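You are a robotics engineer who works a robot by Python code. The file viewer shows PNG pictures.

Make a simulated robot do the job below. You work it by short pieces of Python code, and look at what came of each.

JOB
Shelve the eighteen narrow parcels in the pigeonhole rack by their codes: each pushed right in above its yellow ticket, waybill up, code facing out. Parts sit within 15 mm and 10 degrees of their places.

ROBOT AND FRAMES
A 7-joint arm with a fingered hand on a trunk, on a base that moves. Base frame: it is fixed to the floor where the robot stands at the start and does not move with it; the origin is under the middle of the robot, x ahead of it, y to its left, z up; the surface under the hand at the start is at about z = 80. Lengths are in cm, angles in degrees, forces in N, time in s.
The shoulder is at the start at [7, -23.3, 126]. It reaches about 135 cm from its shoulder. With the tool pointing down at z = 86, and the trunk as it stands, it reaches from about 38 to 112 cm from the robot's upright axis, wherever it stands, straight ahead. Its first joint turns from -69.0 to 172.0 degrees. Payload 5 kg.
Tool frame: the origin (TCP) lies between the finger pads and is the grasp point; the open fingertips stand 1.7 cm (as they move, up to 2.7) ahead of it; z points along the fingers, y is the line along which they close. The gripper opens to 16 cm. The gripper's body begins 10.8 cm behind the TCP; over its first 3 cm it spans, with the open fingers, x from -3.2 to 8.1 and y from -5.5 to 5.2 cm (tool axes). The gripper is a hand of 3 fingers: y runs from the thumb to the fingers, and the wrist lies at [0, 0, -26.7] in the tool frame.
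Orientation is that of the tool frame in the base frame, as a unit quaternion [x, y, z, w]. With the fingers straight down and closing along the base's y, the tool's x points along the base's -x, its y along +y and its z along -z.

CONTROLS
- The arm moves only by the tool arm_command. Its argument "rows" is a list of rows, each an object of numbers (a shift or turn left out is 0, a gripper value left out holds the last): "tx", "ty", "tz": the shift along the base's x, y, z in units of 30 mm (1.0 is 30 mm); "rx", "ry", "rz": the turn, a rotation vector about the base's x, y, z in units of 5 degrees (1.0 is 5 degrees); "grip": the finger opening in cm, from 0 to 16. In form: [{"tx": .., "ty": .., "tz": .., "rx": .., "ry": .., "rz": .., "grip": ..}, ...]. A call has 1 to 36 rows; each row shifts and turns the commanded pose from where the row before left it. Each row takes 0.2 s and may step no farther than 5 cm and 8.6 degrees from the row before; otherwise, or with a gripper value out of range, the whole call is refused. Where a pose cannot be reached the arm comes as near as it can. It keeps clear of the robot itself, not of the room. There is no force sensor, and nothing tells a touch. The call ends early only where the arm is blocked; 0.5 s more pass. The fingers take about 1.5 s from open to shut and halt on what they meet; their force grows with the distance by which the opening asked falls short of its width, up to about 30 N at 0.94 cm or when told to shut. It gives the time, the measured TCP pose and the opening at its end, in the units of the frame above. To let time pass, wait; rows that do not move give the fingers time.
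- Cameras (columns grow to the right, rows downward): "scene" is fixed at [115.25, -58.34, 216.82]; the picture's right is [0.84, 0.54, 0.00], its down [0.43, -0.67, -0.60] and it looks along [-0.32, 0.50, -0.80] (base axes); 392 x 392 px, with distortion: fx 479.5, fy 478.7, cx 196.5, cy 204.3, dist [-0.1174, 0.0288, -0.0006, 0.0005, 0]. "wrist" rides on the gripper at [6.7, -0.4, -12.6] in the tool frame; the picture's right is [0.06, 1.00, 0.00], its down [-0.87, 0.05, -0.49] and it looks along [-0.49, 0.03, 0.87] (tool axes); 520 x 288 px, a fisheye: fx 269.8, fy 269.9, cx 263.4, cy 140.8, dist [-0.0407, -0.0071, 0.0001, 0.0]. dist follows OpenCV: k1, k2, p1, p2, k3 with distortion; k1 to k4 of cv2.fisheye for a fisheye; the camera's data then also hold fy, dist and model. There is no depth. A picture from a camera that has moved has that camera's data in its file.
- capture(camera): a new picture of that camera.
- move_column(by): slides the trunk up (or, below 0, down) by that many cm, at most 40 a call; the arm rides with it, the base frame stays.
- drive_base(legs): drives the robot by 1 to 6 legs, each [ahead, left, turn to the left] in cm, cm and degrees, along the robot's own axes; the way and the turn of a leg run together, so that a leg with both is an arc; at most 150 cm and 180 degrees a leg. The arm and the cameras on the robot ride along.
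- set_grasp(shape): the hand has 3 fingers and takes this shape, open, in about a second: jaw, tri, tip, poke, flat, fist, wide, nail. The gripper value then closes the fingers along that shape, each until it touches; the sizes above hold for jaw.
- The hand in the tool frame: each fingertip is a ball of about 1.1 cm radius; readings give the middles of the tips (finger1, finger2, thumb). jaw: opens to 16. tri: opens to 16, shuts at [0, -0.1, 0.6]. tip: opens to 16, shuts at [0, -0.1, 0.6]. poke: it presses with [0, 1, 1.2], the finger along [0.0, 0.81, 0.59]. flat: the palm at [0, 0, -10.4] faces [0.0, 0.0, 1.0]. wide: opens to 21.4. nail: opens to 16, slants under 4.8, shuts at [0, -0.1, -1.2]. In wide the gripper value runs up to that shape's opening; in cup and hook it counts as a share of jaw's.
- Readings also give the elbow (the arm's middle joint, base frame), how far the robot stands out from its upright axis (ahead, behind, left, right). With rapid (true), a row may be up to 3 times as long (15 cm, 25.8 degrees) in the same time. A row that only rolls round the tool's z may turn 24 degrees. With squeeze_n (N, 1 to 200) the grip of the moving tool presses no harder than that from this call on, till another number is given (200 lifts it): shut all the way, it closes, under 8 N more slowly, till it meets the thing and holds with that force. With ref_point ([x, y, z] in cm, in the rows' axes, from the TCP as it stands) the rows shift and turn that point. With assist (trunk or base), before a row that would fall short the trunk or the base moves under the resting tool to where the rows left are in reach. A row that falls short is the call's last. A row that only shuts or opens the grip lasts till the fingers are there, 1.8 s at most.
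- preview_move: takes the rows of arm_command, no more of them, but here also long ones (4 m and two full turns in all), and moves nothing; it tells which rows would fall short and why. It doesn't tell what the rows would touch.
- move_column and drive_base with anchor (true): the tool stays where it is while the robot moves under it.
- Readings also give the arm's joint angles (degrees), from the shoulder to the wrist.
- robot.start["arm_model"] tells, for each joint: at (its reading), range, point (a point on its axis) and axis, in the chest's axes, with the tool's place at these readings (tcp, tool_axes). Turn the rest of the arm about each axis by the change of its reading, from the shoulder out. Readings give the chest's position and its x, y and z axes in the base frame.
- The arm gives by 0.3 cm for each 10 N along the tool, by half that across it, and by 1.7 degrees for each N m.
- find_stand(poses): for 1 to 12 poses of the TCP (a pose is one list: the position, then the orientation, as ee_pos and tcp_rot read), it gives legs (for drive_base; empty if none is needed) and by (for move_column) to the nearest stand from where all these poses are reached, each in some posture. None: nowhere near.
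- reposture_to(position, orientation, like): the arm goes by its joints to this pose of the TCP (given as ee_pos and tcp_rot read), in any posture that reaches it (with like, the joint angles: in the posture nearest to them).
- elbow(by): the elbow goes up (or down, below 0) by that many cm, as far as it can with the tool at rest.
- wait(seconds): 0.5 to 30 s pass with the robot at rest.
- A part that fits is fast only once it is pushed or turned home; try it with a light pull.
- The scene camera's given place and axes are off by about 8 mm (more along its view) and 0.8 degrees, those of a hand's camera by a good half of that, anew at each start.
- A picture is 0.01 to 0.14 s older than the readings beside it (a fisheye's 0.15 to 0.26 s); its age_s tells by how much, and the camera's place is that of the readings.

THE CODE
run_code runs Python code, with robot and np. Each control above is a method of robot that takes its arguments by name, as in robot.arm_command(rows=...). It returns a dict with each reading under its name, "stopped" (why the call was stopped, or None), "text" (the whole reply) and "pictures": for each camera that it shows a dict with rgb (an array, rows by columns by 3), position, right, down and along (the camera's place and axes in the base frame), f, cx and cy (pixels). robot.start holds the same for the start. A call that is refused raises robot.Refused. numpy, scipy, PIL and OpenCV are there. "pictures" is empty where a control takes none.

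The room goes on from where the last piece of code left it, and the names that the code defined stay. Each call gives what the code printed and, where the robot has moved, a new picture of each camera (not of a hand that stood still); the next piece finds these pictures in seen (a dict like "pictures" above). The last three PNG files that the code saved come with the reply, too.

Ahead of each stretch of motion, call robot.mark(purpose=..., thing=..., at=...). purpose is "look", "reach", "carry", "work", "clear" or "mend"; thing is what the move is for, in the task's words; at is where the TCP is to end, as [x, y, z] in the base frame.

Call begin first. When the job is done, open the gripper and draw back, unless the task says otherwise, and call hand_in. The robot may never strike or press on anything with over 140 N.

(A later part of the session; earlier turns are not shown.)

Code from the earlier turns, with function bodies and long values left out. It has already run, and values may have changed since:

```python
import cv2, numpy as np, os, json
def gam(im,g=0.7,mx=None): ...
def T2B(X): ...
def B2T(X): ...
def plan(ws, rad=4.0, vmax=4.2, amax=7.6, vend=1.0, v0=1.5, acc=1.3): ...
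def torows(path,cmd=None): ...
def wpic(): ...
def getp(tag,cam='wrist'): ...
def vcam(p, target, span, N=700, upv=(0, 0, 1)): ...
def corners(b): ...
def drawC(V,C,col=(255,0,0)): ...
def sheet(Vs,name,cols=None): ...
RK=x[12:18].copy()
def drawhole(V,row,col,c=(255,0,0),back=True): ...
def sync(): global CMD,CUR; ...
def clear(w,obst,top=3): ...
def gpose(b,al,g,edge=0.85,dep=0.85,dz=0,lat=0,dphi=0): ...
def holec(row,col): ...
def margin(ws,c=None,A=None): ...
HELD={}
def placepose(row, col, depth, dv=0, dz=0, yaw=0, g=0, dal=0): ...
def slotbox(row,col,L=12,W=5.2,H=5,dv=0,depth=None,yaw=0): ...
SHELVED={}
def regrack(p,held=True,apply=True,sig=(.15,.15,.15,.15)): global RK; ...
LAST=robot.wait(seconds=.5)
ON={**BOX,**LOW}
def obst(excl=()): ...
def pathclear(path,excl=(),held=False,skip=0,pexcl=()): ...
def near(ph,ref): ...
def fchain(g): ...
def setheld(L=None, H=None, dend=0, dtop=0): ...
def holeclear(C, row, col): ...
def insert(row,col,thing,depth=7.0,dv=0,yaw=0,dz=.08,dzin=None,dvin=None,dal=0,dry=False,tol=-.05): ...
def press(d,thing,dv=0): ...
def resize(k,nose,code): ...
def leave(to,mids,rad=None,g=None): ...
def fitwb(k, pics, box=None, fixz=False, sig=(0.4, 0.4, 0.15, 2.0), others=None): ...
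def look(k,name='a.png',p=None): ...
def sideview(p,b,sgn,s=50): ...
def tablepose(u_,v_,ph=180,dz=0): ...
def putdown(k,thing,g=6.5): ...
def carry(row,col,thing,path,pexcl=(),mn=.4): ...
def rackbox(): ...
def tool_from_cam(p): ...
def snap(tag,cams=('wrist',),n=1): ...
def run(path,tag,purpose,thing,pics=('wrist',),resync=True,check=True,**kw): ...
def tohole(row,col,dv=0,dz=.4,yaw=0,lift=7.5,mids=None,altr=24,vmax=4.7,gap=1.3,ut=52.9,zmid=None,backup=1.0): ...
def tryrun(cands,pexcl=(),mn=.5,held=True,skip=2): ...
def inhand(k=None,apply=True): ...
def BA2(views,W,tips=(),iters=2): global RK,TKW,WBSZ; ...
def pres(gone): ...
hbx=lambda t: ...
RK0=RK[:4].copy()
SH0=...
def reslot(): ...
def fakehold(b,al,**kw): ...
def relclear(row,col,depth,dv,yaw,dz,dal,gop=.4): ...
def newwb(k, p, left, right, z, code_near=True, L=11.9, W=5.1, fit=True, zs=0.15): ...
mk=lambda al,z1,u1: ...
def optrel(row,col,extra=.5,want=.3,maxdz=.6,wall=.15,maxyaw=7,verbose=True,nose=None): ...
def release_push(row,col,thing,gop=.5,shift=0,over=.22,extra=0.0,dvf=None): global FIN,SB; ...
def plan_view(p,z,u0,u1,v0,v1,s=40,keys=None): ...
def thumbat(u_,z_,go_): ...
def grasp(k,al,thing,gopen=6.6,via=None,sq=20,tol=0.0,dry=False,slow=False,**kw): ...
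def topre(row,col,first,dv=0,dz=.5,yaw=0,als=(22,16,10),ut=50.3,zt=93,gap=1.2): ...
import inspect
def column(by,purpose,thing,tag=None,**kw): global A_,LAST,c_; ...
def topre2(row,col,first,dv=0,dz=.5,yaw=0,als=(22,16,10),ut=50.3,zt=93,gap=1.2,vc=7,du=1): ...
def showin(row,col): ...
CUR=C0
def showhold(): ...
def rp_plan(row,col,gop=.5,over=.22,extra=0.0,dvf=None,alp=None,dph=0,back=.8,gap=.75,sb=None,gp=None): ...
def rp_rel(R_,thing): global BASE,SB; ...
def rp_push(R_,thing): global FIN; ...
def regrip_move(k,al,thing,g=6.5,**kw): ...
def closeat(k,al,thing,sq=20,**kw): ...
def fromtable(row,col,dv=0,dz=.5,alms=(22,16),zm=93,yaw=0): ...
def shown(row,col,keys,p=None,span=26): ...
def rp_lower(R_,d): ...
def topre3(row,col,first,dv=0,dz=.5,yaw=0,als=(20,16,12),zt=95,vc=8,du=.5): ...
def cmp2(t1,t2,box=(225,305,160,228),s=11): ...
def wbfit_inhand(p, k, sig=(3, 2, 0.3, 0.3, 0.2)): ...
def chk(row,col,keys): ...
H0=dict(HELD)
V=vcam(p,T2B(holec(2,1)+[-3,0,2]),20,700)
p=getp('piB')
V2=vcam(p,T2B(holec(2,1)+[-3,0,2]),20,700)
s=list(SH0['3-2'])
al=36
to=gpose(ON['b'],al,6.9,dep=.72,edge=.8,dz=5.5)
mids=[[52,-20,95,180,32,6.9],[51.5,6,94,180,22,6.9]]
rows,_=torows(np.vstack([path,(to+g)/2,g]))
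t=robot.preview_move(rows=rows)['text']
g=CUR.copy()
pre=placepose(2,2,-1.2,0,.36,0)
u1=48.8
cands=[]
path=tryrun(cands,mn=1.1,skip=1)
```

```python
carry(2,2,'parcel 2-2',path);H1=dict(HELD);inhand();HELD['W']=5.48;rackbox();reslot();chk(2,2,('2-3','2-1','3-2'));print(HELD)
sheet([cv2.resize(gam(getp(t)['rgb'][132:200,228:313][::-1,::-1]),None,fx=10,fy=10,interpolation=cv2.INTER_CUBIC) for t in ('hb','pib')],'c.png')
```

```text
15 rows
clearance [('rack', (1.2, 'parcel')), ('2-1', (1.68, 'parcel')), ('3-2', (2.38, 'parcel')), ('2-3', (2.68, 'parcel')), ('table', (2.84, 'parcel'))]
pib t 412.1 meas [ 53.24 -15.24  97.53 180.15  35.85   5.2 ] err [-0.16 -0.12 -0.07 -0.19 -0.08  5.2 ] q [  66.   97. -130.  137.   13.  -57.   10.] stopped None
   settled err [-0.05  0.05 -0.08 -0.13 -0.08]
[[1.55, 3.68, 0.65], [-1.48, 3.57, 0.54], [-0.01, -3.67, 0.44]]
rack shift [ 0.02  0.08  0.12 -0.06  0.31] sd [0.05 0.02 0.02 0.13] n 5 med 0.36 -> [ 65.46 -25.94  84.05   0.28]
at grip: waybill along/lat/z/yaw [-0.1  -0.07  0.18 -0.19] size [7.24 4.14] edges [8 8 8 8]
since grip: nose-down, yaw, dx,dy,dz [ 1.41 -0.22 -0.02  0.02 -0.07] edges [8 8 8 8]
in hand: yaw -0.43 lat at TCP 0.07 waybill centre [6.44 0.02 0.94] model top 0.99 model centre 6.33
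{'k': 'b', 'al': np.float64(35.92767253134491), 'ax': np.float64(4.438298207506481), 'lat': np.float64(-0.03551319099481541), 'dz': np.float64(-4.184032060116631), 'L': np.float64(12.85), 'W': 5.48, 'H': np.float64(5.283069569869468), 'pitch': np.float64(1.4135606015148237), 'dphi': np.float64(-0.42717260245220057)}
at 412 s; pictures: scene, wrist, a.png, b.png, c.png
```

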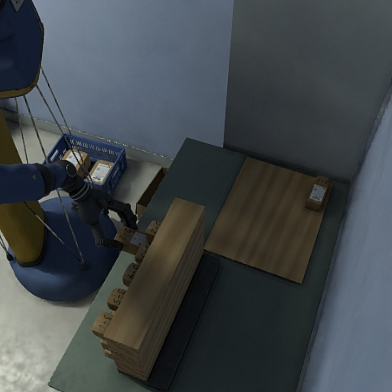

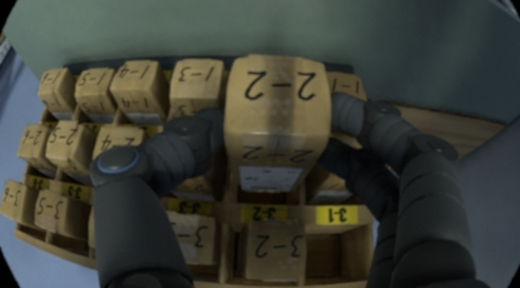

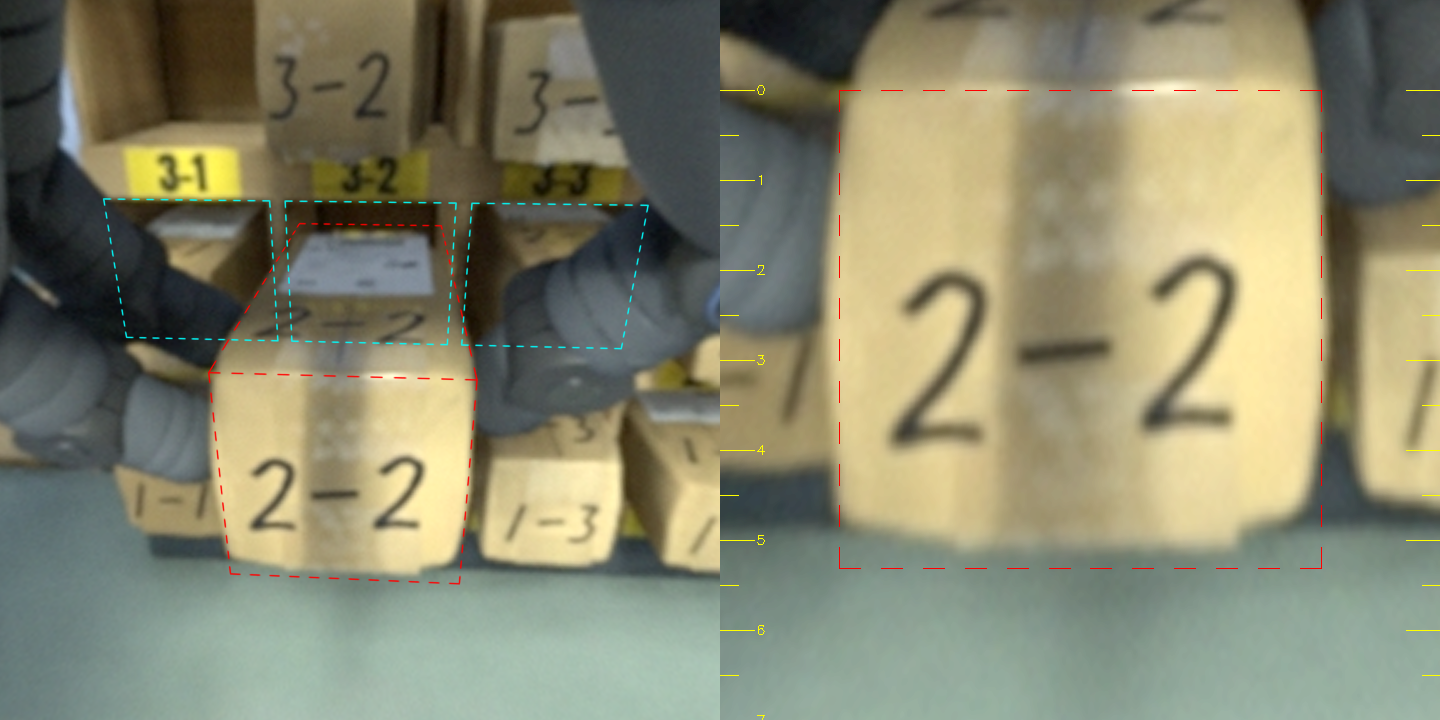

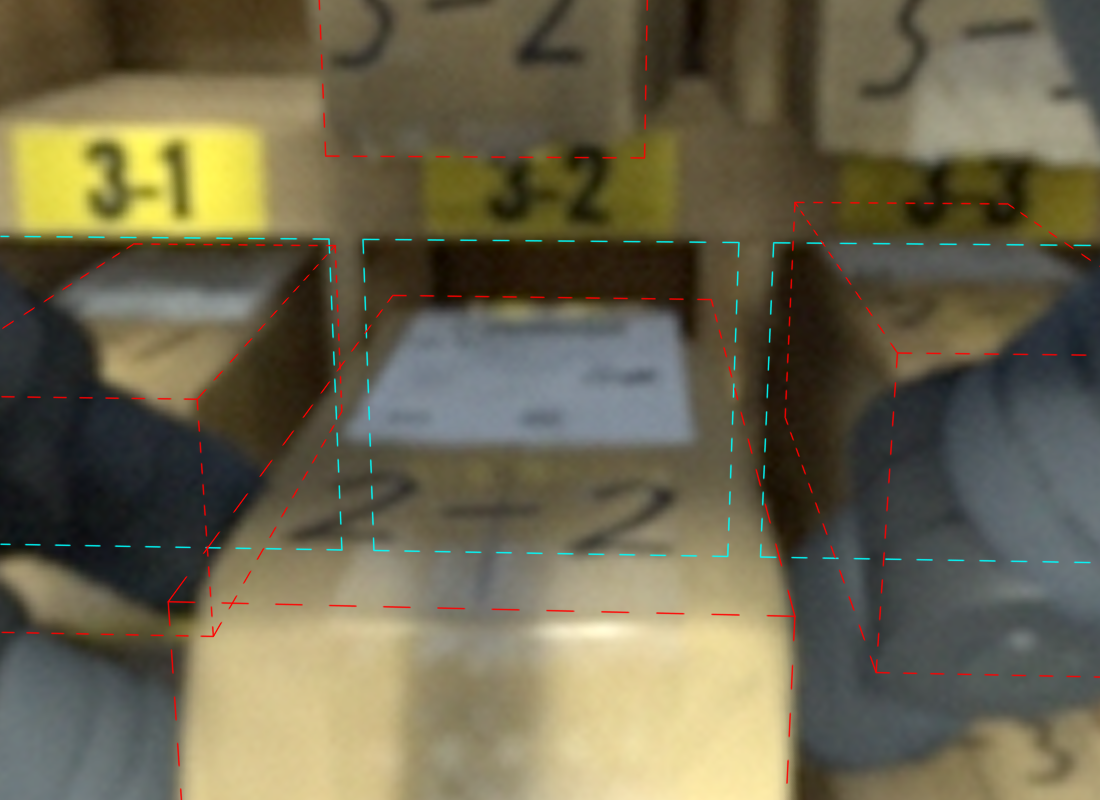

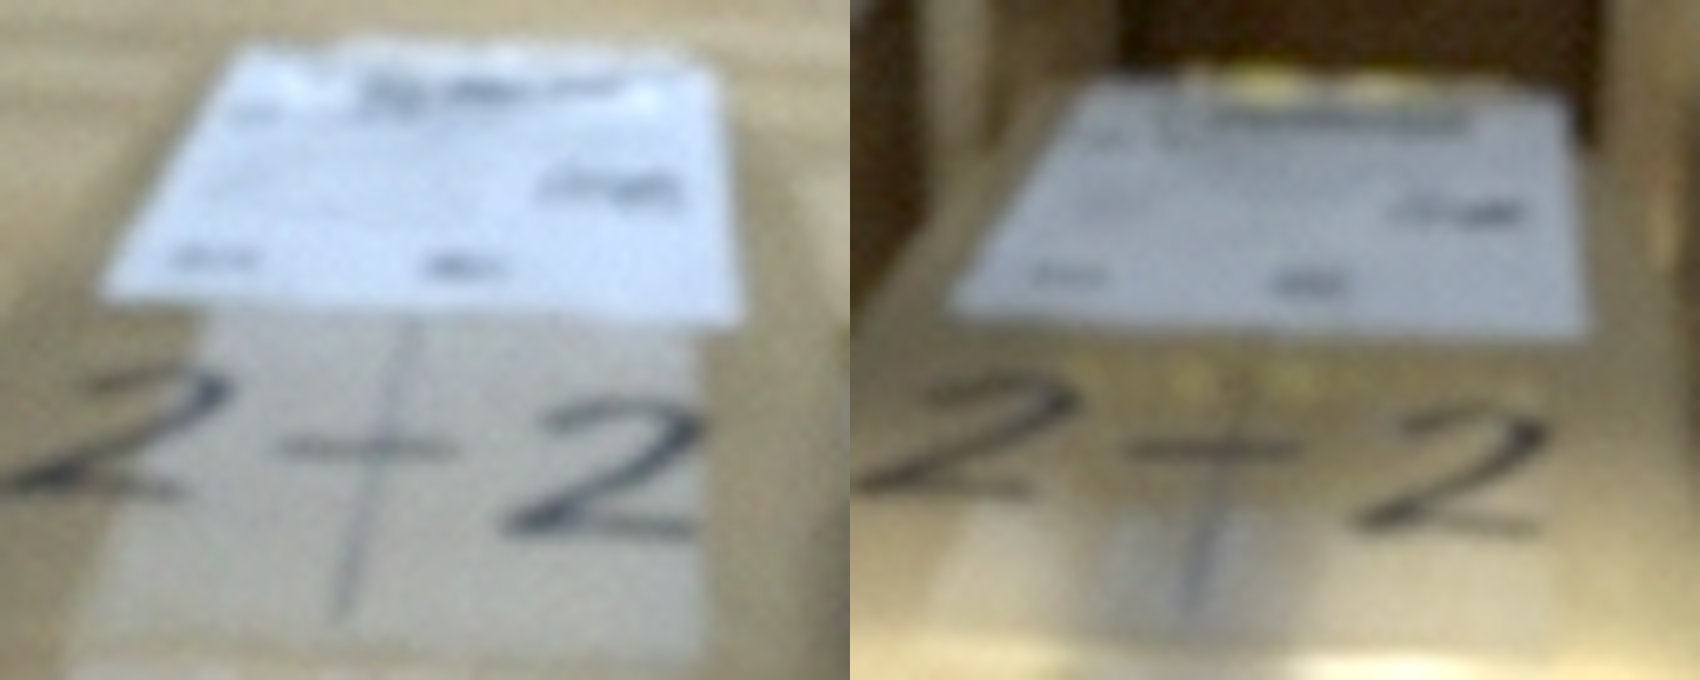

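```python
HELD.update(dz=-4.2,H=5.17,pitch=1.55);RK[2]+=.02;rackbox();reslot()
for ex in (.45,.1): optrel(2,2,extra=ex,wall=.22,want=.33,maxdz=.42)
o=optrel(2,2,extra=.3,wall=.22,want=.33,maxdz=.42)
p=insert(2,2,'parcel 2-2',dzin=.42,dry=True,**o)
```

```text
2-2 depth 6.88 dv,yaw,dz,dal [ 0.41 -3.47  0.41  0.5 ] nose -0.1 clear {'2-1': 0.17, '2-3': 0.17} gaps [0.2  0.61 0.41 0.38]
2-2 depth 6.52 dv,yaw,dz,dal [ 0.17 -5.04  0.42  0.15] nose -0.57 clear {'2-1': 0.32, '2-3': 0.32} gaps [0.44 0.22 0.42 0.41]
2-2 depth 6.72 dv,yaw,dz,dal [ 0.28 -4.54  0.41  0.47] nose -0.38 clear {'2-1': 0.24, '2-3': 0.26} gaps [0.32 0.37 0.41 0.39]
hole gaps L,R,floor,ceil [0.32 0.37 0.41 0.39]
clearance [('2-1', (0.37, 'front')), ('2-3', (0.39, 'thumb')), ('3-2', (1.91, 'front')), ('3-3', (2.78, 'parcel')), ('1-2', (2.85, 'parcel'))]
open [(0.22, '2-1', 'front'), (0.22, '2-1', 'rear'), (0.24, '2-3', 'thumb'), (1.24, 'rack', 'front')]
at 412 s; pictures: none, as the robot has not moved
```

```python
insert(2,2,'parcel 2-2',dzin=.42,**o);showin(2,2)
for dph in (0,-5): R_=rp_plan(2,2,dph=dph,dvf=-.25,gop=.35,back=1.2,gap=1.1)
```

```text
hole gaps L,R,floor,ceil [0.32 0.37 0.41 0.39]
clearance [('2-1', (0.37, 'front')), ('2-3', (0.39, 'thumb')), ('3-2', (1.91, 'front')), ('3-3', (2.78, 'parcel')), ('1-2', (2.85, 'parcel'))]
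open [(0.22, '2-1', 'front'), (0.22, '2-1', 'rear'), (0.24, '2-3', 'thumb'), (1.24, 'rack', 'front')]
inb t 413.9 meas [ 61.16 -14.42  97.52 176.65  38.02   5.2 ] err [-0.08  0.02 -0.14  0.48  0.07  5.2 ] q [  64.   94. -117.  132.   -5.  -58.   28.] stopped None
   settled err [-0.09  0.08 -0.07  0.38  0.02]
depth 6.6 yaw -4.2 final dv -0.25 back (0.03, 'own', 'front') push (0.98, '2-3', 'thumb') 8 6
depth 6.6 yaw -4.2 final dv -0.25 back (0.03, 'own', 'front') push (1.66, '2-3', 'thumb') 8 6
at 414 s; pictures: scene, wrist, a.png
```

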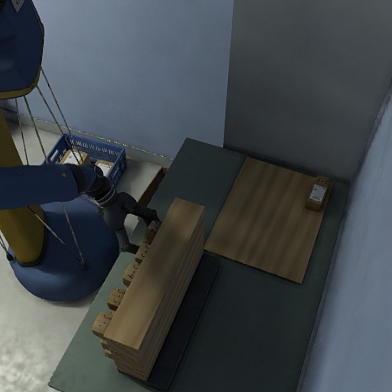

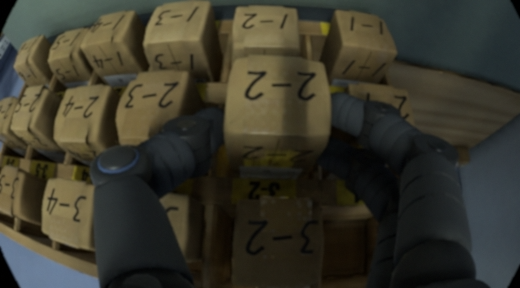

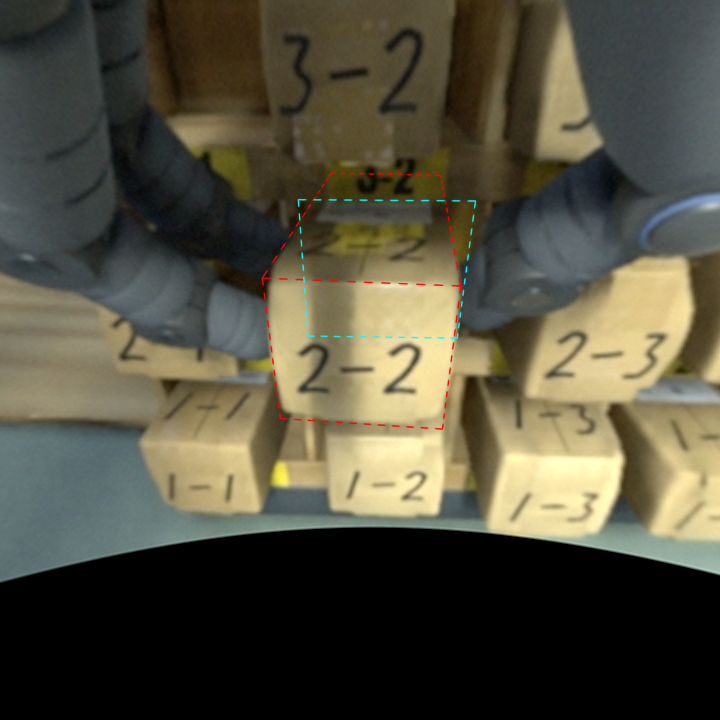

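```python
R_=rp_plan(2,2,dph=-3,dvf=-.25,gop=.42,back=1.2,gap=1.1);rp_rel(R_,'parcel 2-2')
p=wpic();C=corners(R_['sb']);V=vcam(p,C[[0,1,4,5]].mean(0),20,900);drawC(V,C);drawhole(V,2,2,(0,255,255),False);sheet([V['rgb']],'a.png')
```

```text
depth 6.6 yaw -4.2 final dv -0.25 back (0.07, 'own', 'front') push (1.39, '2-3', 'thumb') 8 6
relb t 416.8 meas [ 55.24 -17.97  95.25 177.2   38.18   5.86] err [-0.    0.07  0.02 -0.08  0.23 -0.04] q [  55.   95. -124.  133.   23.  -56.    8.] stopped None
   settled err [-0.04 -0.11  0.09 -0.09  0.32]
at 417 s; pictures: scene, wrist, a.png
```

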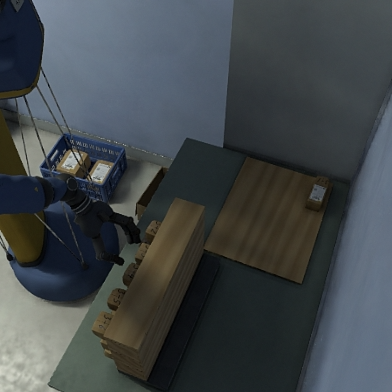

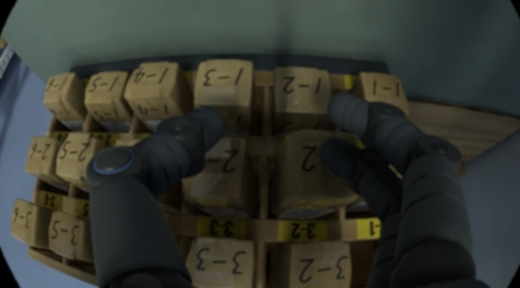

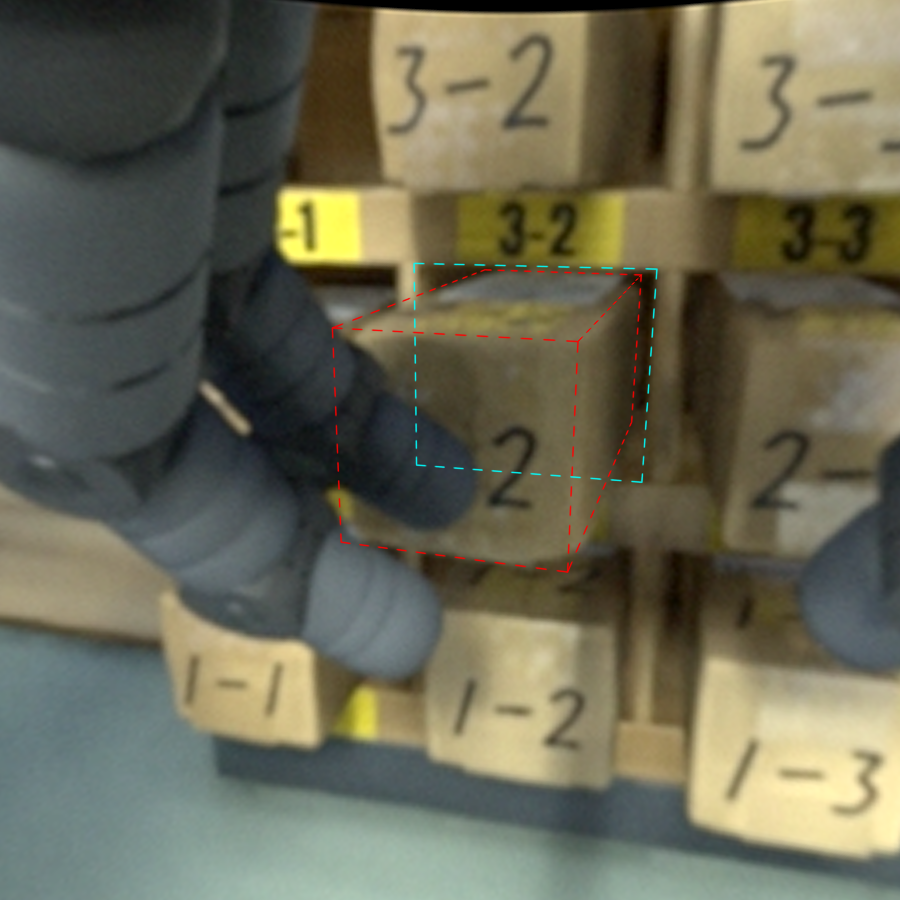

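```python
rp_push(R_,'parcel 2-2')
```

```text
pub t 418.4 meas [ 57.9  -18.97  95.28 177.88  37.81   5.85] err [-0.44  0.08  0.05  0.61 -0.14 -0.05] q [  57.   96. -120.  131.   13.  -53.   14.] stopped None
   settled err [-0.36  0.14  0.03  0.62 -0.01]
give [-0.32  0.25 -0.06  0.71 -0.33] [[1.4, 3.99, 0.6], [-1.57, 3.93, 0.66], [0.02, -4.05, 0.49]]
at 418 s; pictures: scene, wrist, a.png
```

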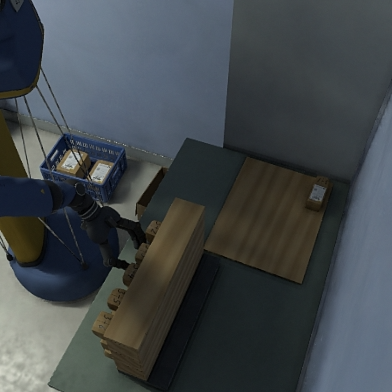

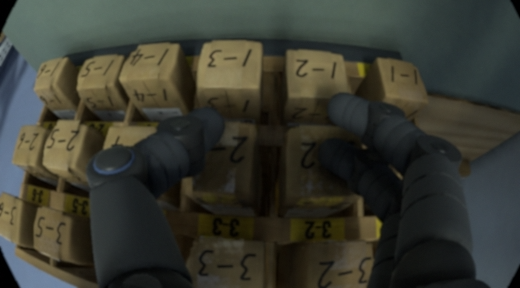

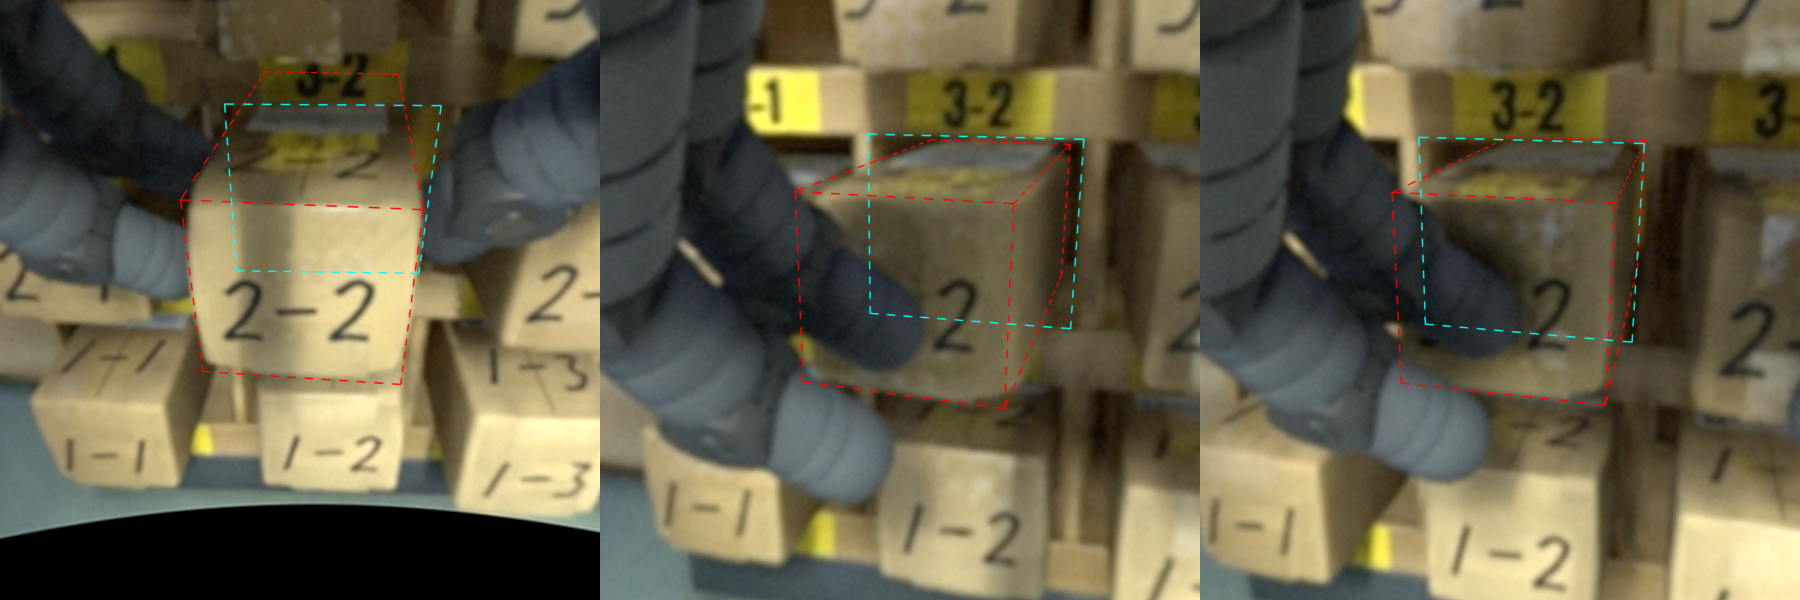

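```python
RK[:4]=RK0;rackbox();reslot();sync()
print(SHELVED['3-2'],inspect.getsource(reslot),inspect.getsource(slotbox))
ims=[]
for t in ('pib','relb','pie','inb'):
    p=getp(t);RK[:4]=RK0;regrack(p,held=False);reslot();b=slotbox(3,2,11.9,4.85,5.0,.85)
    V=vcam(p,corners(b)[[0,1,4,5]].mean(0),14,600);drawC(V,corners(b));drawhole(V,3,2,(0,255,255),False);ims.append(V['rgb'])
RK[:4]=RK0;rackbox();reslot()
sheet(ims[:2],'a.png');sheet(ims[2:],'b.png')
```

```text
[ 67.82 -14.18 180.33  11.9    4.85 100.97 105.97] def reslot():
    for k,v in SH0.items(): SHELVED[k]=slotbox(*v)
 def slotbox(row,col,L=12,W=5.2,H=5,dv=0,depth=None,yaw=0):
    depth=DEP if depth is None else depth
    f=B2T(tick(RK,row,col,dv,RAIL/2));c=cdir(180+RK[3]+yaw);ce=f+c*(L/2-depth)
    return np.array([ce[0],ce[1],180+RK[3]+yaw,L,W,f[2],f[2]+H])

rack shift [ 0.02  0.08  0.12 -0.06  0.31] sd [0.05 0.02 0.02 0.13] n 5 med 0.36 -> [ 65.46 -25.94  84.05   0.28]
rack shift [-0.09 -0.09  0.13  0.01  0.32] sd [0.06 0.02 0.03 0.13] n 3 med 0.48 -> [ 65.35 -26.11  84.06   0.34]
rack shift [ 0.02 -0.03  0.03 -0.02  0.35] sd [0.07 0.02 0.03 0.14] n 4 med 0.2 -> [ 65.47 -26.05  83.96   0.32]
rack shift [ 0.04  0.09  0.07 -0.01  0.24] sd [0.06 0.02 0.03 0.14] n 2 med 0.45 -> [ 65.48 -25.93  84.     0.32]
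at 418 s; pictures: a.png, b.png
```

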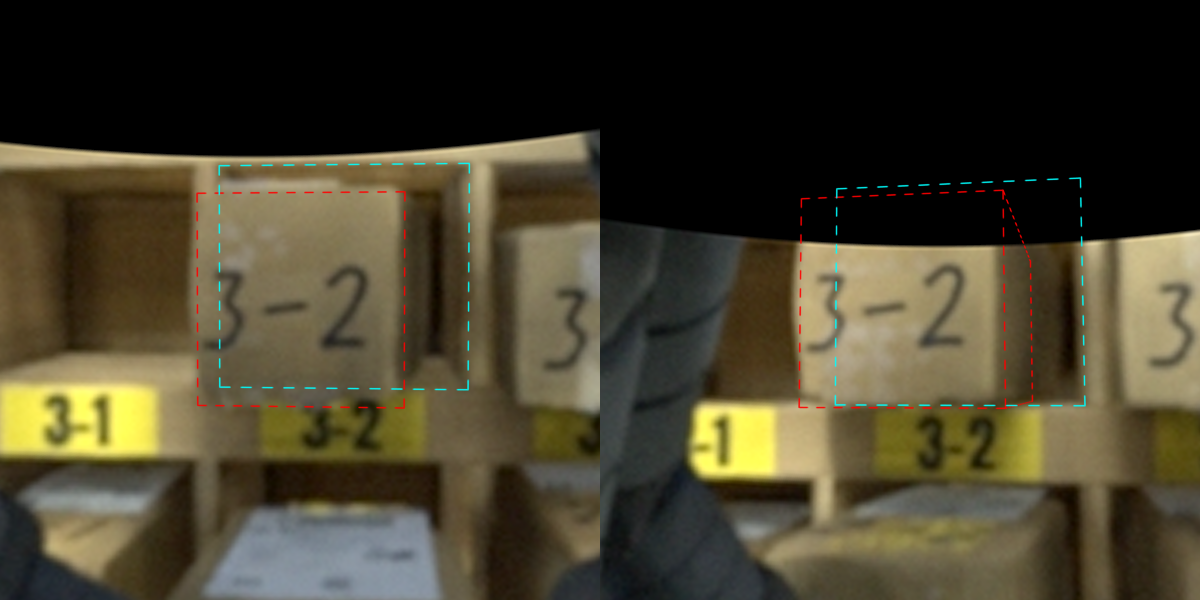

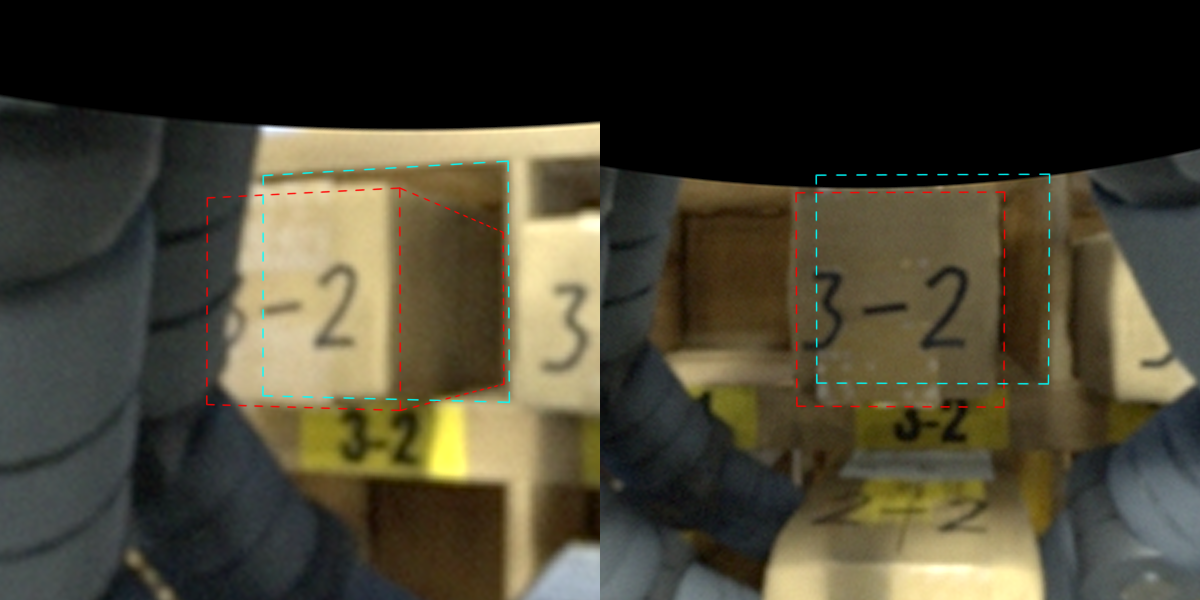

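```python
SH0['3-2']=(3,2,11.9,4.9,5.25,1.05);reslot()
H0=dict(HELD)
for dv32 in (1.05,.2):
  SH0['3-2']=(3,2,11.9,4.9,5.25,dv32);reslot()
  for al in (10,16,22):
    for ex in (.55,.2):
        fakehold(ON['d'],al,edge=.85);print(dv32,al,end=' ');optrel(3,1,extra=ex,wall=.2,want=.3)
SH0['3-2']=(3,2,11.9,4.9,5.25,1.05);reslot()
for al in (10,16,22):
    fakehold(ON['d'],al,edge=.85);a=placepose(3,1,-1.2,.3,.5,0);b_=placepose(3,1,6.8,.6,.2,-6);print(al,a,margin([a,b_])[0])
    rows,_=torows(plan([CUR,np.r_[CUR[0]-4,CUR[1:]],[51,3,100,180,min(al,14),0],[50.5,a[1],a[2],180,al-1,0],a,b_]));print(robot.preview_move(rows=rows)['text'][:200].split('\n')[0])
HELD.clear();HELD.update(H0)
```

```text
1.05 10 3-1 depth 6.97 dv,yaw,dz,dal [ 0.73 -6.99  0.24  0.49] nose -0.29 clear {'3-2': -0.1, 'rack': 0.69} gaps [0.13 0.77 0.24 1.01]
1.05 10 3-1 depth 6.62 dv,yaw,dz,dal [ 0.71 -6.78  0.1   0.49] nose -0.28 clear {'3-2': 0.19} gaps [0.18 0.82 0.1  1.16]
1.05 16 3-1 depth 6.97 dv,yaw,dz,dal [ 0.7  -7.    0.06  0.49] nose -0.32 clear {'3-2': 0.04, 'rack': 0.75} gaps [0.16 0.74 0.06 1.19]
1.05 16 3-1 depth 6.62 dv,yaw,dz,dal [ 0.69 -6.45  0.06  0.5 ] nose -0.25 clear {'3-2': 0.29} gaps [0.2  0.84 0.06 1.19]
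1.05 22 3-1 depth 6.97 dv,yaw,dz,dal [ 0.69 -6.99  0.06  0.49] nose -0.33 clear {'3-2': 0.16, 'rack': 0.85} gaps [0.17 0.73 0.06 1.19]
1.05 22 3-1 depth 6.62 dv,yaw,dz,dal [ 0.69 -5.48  0.06  0.5 ] nose -0.12 clear {'3-2': 0.29} gaps [0.2  0.94 0.06 1.19]
0.2 10 3-1 depth 6.97 dv,yaw,dz,dal [ 0.7  -5.87  0.08  0.5 ] nose -0.16 clear {'3-2': 0.29, 'rack': 0.74} gaps [0.19 0.87 0.08 1.17]
0.2 10 3-1 depth 6.62 dv,yaw,dz,dal [ 0.68 -3.47  0.11  0.5 ] nose 0.17 clear {'3-2': 0.29} gaps [0.2  1.16 0.11 1.15]
0.2 16 3-1 depth 6.97 dv,yaw,dz,dal [ 0.66 -4.87  0.06  0.5 ] nose -0.05 clear {'3-2': 0.3, 'rack': 0.85} gaps [0.22 0.95 0.06 1.19]
0.2 16 3-1 depth 6.62 dv,yaw,dz,dal [ 0.65 -2.32  0.06  0.5 ] nose 0.31 clear {'3-2': 0.3} gaps [0.23 1.26 0.06 1.19]
0.2 22 3-1 depth 6.97 dv,yaw,dz,dal [ 0.67 -3.04  0.06  0.5 ] nose 0.23 clear {'3-2': 0.3} gaps [0.21 1.18 0.06 1.19]
0.2 22 3-1 depth 6.62 dv,yaw,dz,dal [ 0.65 -0.72  0.06  0.39] nose 0.54 clear {'3-2': 0.3} gaps [0.23 1.44 0.06 1.21]
10 [ 53.51  -7.5  105.65 180.33  10.     0.  ] [ 4.77 10.03]
every row is in reach
16 [ 53.41  -7.5  105.49 180.33  16.     0.  ] [ 2.14 11.23]
every row is in reach
22 [ 53.3   -7.5  105.32 180.33  22.     0.  ] [0.03 8.74]
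would fall short: row 9 (row 9: joint 4 at its end (1 is at the shoulder); short by 1.7 cm and 1.0 degrees; another posture of the arm reaches the last pose; with assist the robot looks for a place fr
at 418 s; pictures: scene, wrist
```

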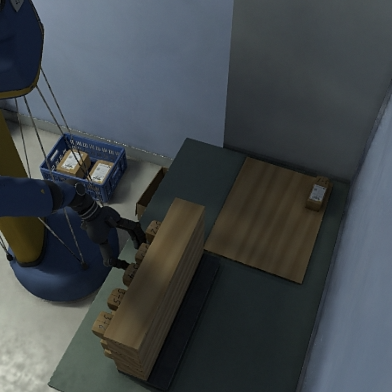

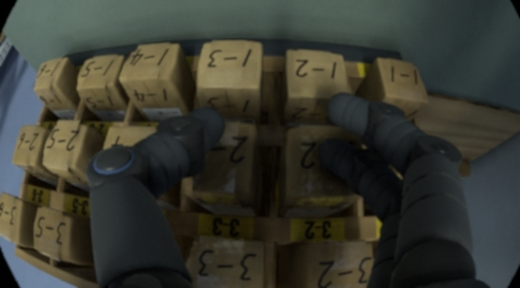

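```python
b=ON['d'];print(b)
res={}
for dzz in (0,10,15,20):
    to=gpose(b,0,6.3,edge=4,dep=.85,dz=5.5+dzz);g=gpose(b,0,6.3,edge=4,dep=.85,dz=dzz)
    mids=[[52.5,-12,96,177,28,6.3],[52.5,7,97,168,18,6.3],[80,26,98+dzz*.6,120,5,6.3]]
    path=leave(to,[np.array(m,float) for m in mids]);res[dzz]=path
    rows,_=torows(np.vstack([path,(to+g)/2,g]));print(dzz,len(rows),robot.preview_move(rows=rows)['text'][:200].split('\n')[0])
pathclear(res[0][1:])
```

```text
[103.61  34.2   86.85  12.85   4.95  80.9   85.6 ]
0 24 would fall short: row 21, 22, 23, 24 (row 21: joint 3 at its end (1 is at the shoulder); short by 1.7 cm and 2.0 degrees; the last pose is in reach with the trunk moved by -5.0 cm; with assist the rob
10 24 would fall short: row 23, 24 (row 23: joint 3 at its end (1 is at the shoulder); short by 2.8 cm and 0.0 degrees; another posture of the arm reaches the last pose; with assist the robot looks for a pl
15 24 would fall short: row 24 (row 24: joint 3 at its end (1 is at the shoulder); short by 2.7 cm and 0.0 degrees; another posture of the arm reaches the last pose; with assist the robot looks for a place 
20 24 every row is in reach
clearance [('2-2', (1.89, 'front')), ('shelf', (2.1, 'cam')), ('wall', (2.79, 'rear')), ('2-3', (3.44, 'thumb')), ('d', (4.12, 'rear'))]
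at 418 s; pictures: scene, wrist
```

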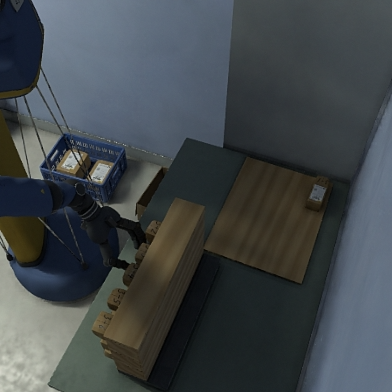

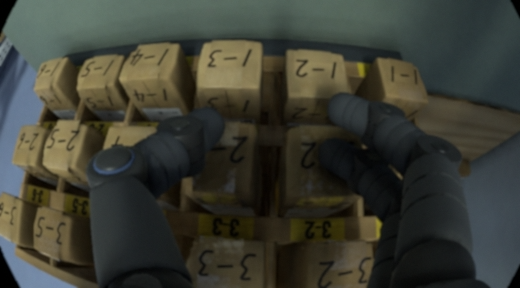

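```python
dzz=22
to=gpose(b,0,6.4,edge=4.2,dep=.85,dz=5.5+dzz);g=gpose(b,0,6.4,edge=4.2,dep=.85,dz=dzz)
mids=[[52.5,-12,96,177,28,6.4],[52.5,7,98,168,17,6.4],[80,25,108,120,5,6.4]]
path=leave(to,[np.array(m,float) for m in mids]);print(pathclear(path[1:]))
nxt=plan([g,g+[0,0,2,0,0,0],[92,27,g[2]+2,180,0,0],[92,27,g[2],180,0,0],[89,27,g[2]-.5,180,16,0]],rad=1,vmax=4.5,amax=8.3)
rows,_=torows(np.vstack([path,g]));print(len(rows),robot.preview_move(rows=rows)['text'][:100])
rows,_=torows(np.vstack([path[1::2],path[-1],g,nxt[1::2],nxt[-1]]));print(len(rows),robot.preview_move(rows=rows)['text'][:200])
run(path,'wayd','reach','parcel 3-1')
print(B2T(np.array(LAST['elbow'])))
```

```text
clearance [('2-2', (1.89, 'front')), ('shelf', (2.3, 'cam')), ('wall', (2.78, 'rear')), ('2-3', (3.45, 'thumb')), ('2-1', (5.26, 'front'))]
1.89
23 every row is in reach
fingertips at the last pose, as now bent (base frame): [[98.4, 57.4, 106.7], [
22 every row is in reach
fingertips at the last pose, as now bent (base frame): [[79.9, 48.3, 105.8], [82.7, 48.7, 106.6], [82.8, 40.6, 106.3]]
wayd t 423.9 meas [104.39  35.04 112.98  86.71   0.3    6.43] err [ 0.75  0.11  0.13 -0.14  0.3   0.03] q [  92.   10. -136.   20.  -73.   43.  138.] stopped None
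   settled err [ 0.53 -0.08  0.13 -0.13  0.36]
[ 62.26  19.37 153.53]
at 424 s; pictures: scene, wrist
```

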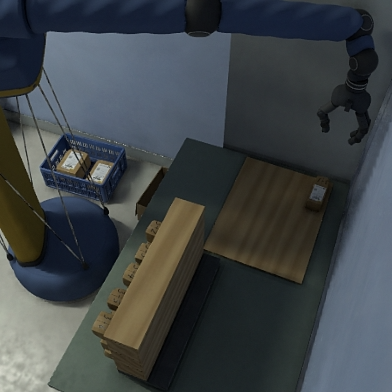

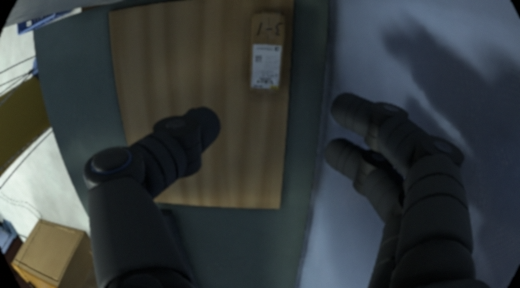

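```python
print(clear(CUR,obst()))
column(-22,'reach','parcel 3-1','pred')
fitwb('d',[wpic()],sig=(.6,.6,.2,2));print(ON['d']);look('d')
```

```text
[(2.24, 'wall', 'rear'), (2.29, 'shelf', 'cam'), (2.41, 'wall', 'front')]
t 427.2 None [-9.48, 14.12, 132.44] [  92.   10. -136.   19.  -74.   43.  137.]
[104.1   34.87  90.94  86.61   0.52   6.4 ]
waybill d shift [ 0.21 -0.07 -0.    0.02] sd [0.01 0.03 0.06 0.39] n 34 med 0.16
[103.82  34.13  86.88  12.85   4.95  80.9   85.6 ]
at 427 s; pictures: scene, wrist, a.png
```

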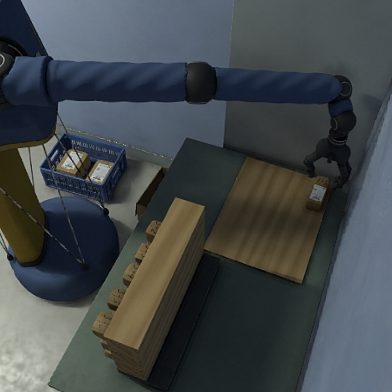

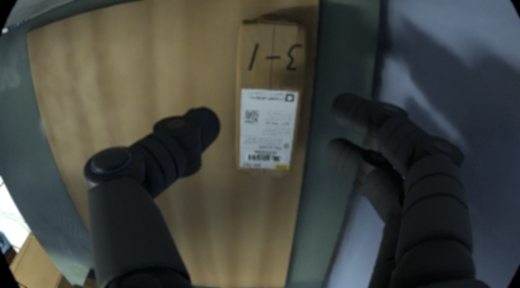

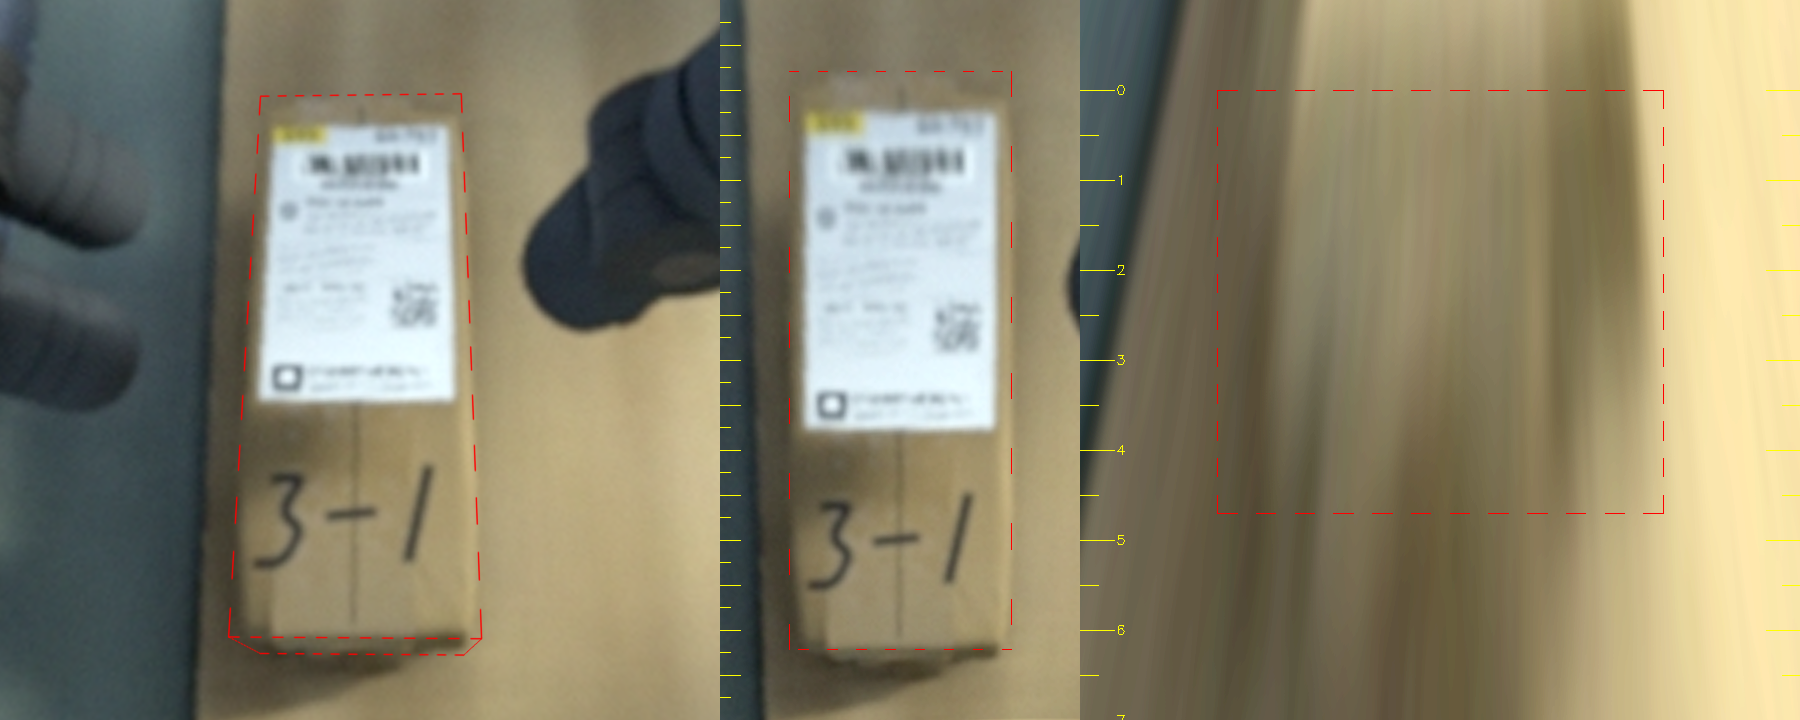

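```python
grasp('d',0,'parcel 3-1',gopen=6.4,edge=4.0,dep=.9,lat=-.1);showhold()
```

```text
clearance [('d', (0.62, 'thumb')), ('shelf', (2.2, 'cam')), ('wall', (2.34, 'rear'))]
hd t 430.0 meas [103.87  35.11  85.28  86.71  -0.01   4.66] err [-0.1   0.06 -0.02 -0.16 -0.01  4.66] q [  89.   11. -136.   22.  -68.   42.  142.] stopped None
   settled err [-0.14 -0.01 -0.1  -0.12 -0.02]
[[1.57, 3.35, 0.6], [-1.57, 3.4, 0.57], [-0.11, -3.42, 0.47]]
{'k': 'd', 'al': np.float64(-0.01724695276281691), 'ax': np.float64(0.9044968371212189), 'lat': 0.0, 'dz': np.float64(-4.298669983135554), 'L': np.float64(12.85), 'W': 4.71, 'H': np.float64(4.701223829394337), 'pitch': 0.0, 'dphi': 0.0} lat before -0.036969713183290454
at 430 s; pictures: scene, wrist, a.png
```

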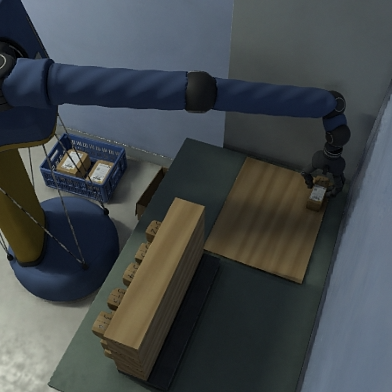

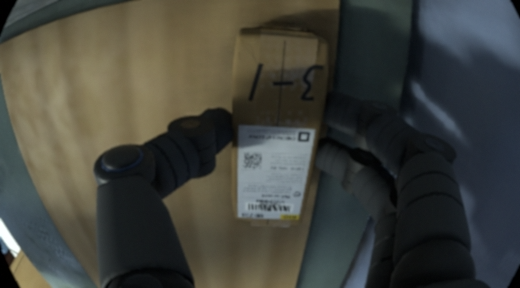

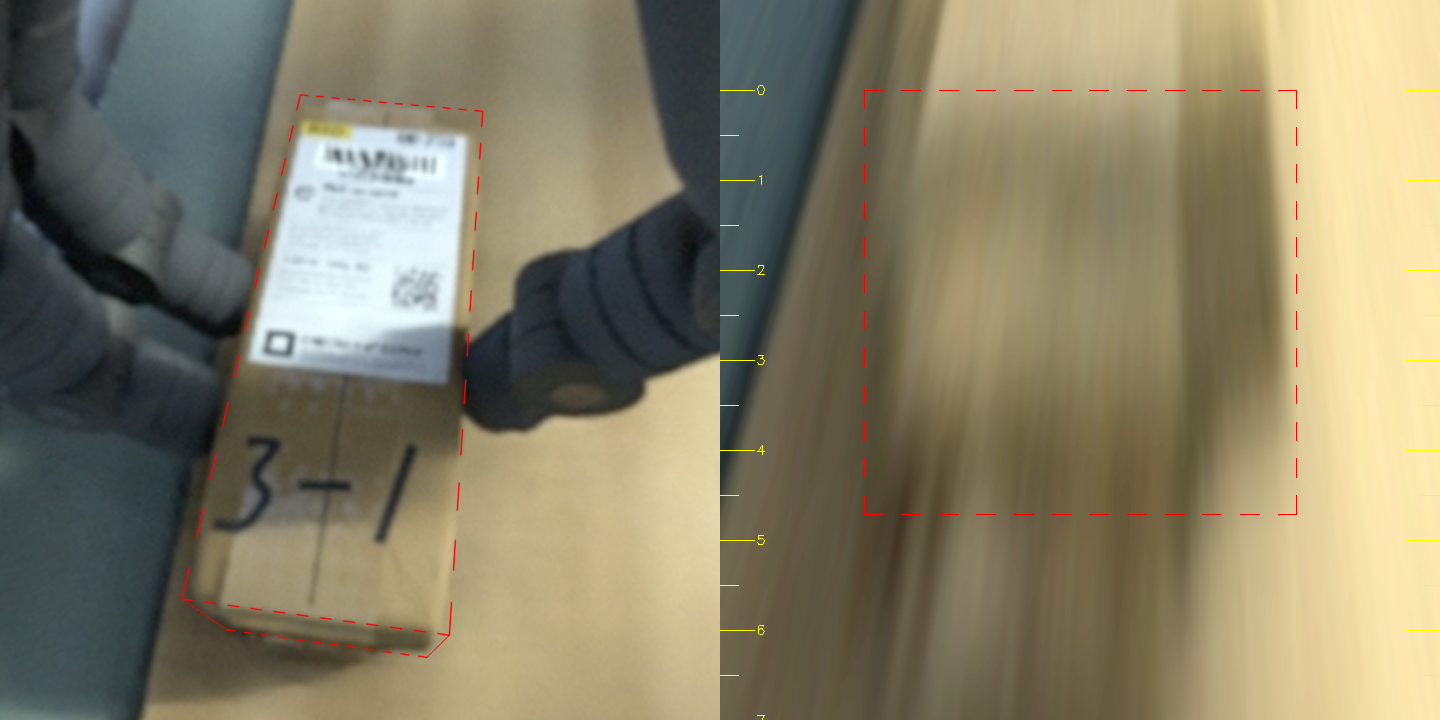

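```python
tp=tablepose(91,26,180,dz=.8-.02);g=CUR.copy()
ws=[CUR,g+[-.3,-.3,2.8,1,0,0],np.r_[tp[:2],tp[2]+2.8,179,tp[4],0],tp]
path=plan(ws,rad=[1.8,1.8],vmax=4.4,amax=8.2,vend=.4,v0=1.0,acc=1.1);path[:,5]=0
print(len(path),pathclear(path[2:],held=True,pexcl=('board','table')),tp)
run(path,'dnd','carry','parcel 3-1');print(LAST['fingertips']);showhold()
```

```text
clearance [('board', (2.6, 'front')), ('shelf', (2.78, 'cam')), ('wall', (3.69, 'front'))]
16 2.6 [ 90.1   26.    85.18 180.    -0.02   0.  ]
dnd t 433.6 meas [ 89.93  26.11  85.23 179.79  -0.23   4.67] err [-0.17  0.11  0.05 -0.21 -0.21  4.67] q [  99.   37. -122.   75.  -66.   14.   68.] stopped None
   settled err [-0.1   0.12  0.02 -0.06 -0.21]
[[1.57, 3.35, 0.6], [-1.57, 3.4, 0.57], [-0.11, -3.42, 0.47]]
at 434 s; pictures: scene, wrist, a.png
```

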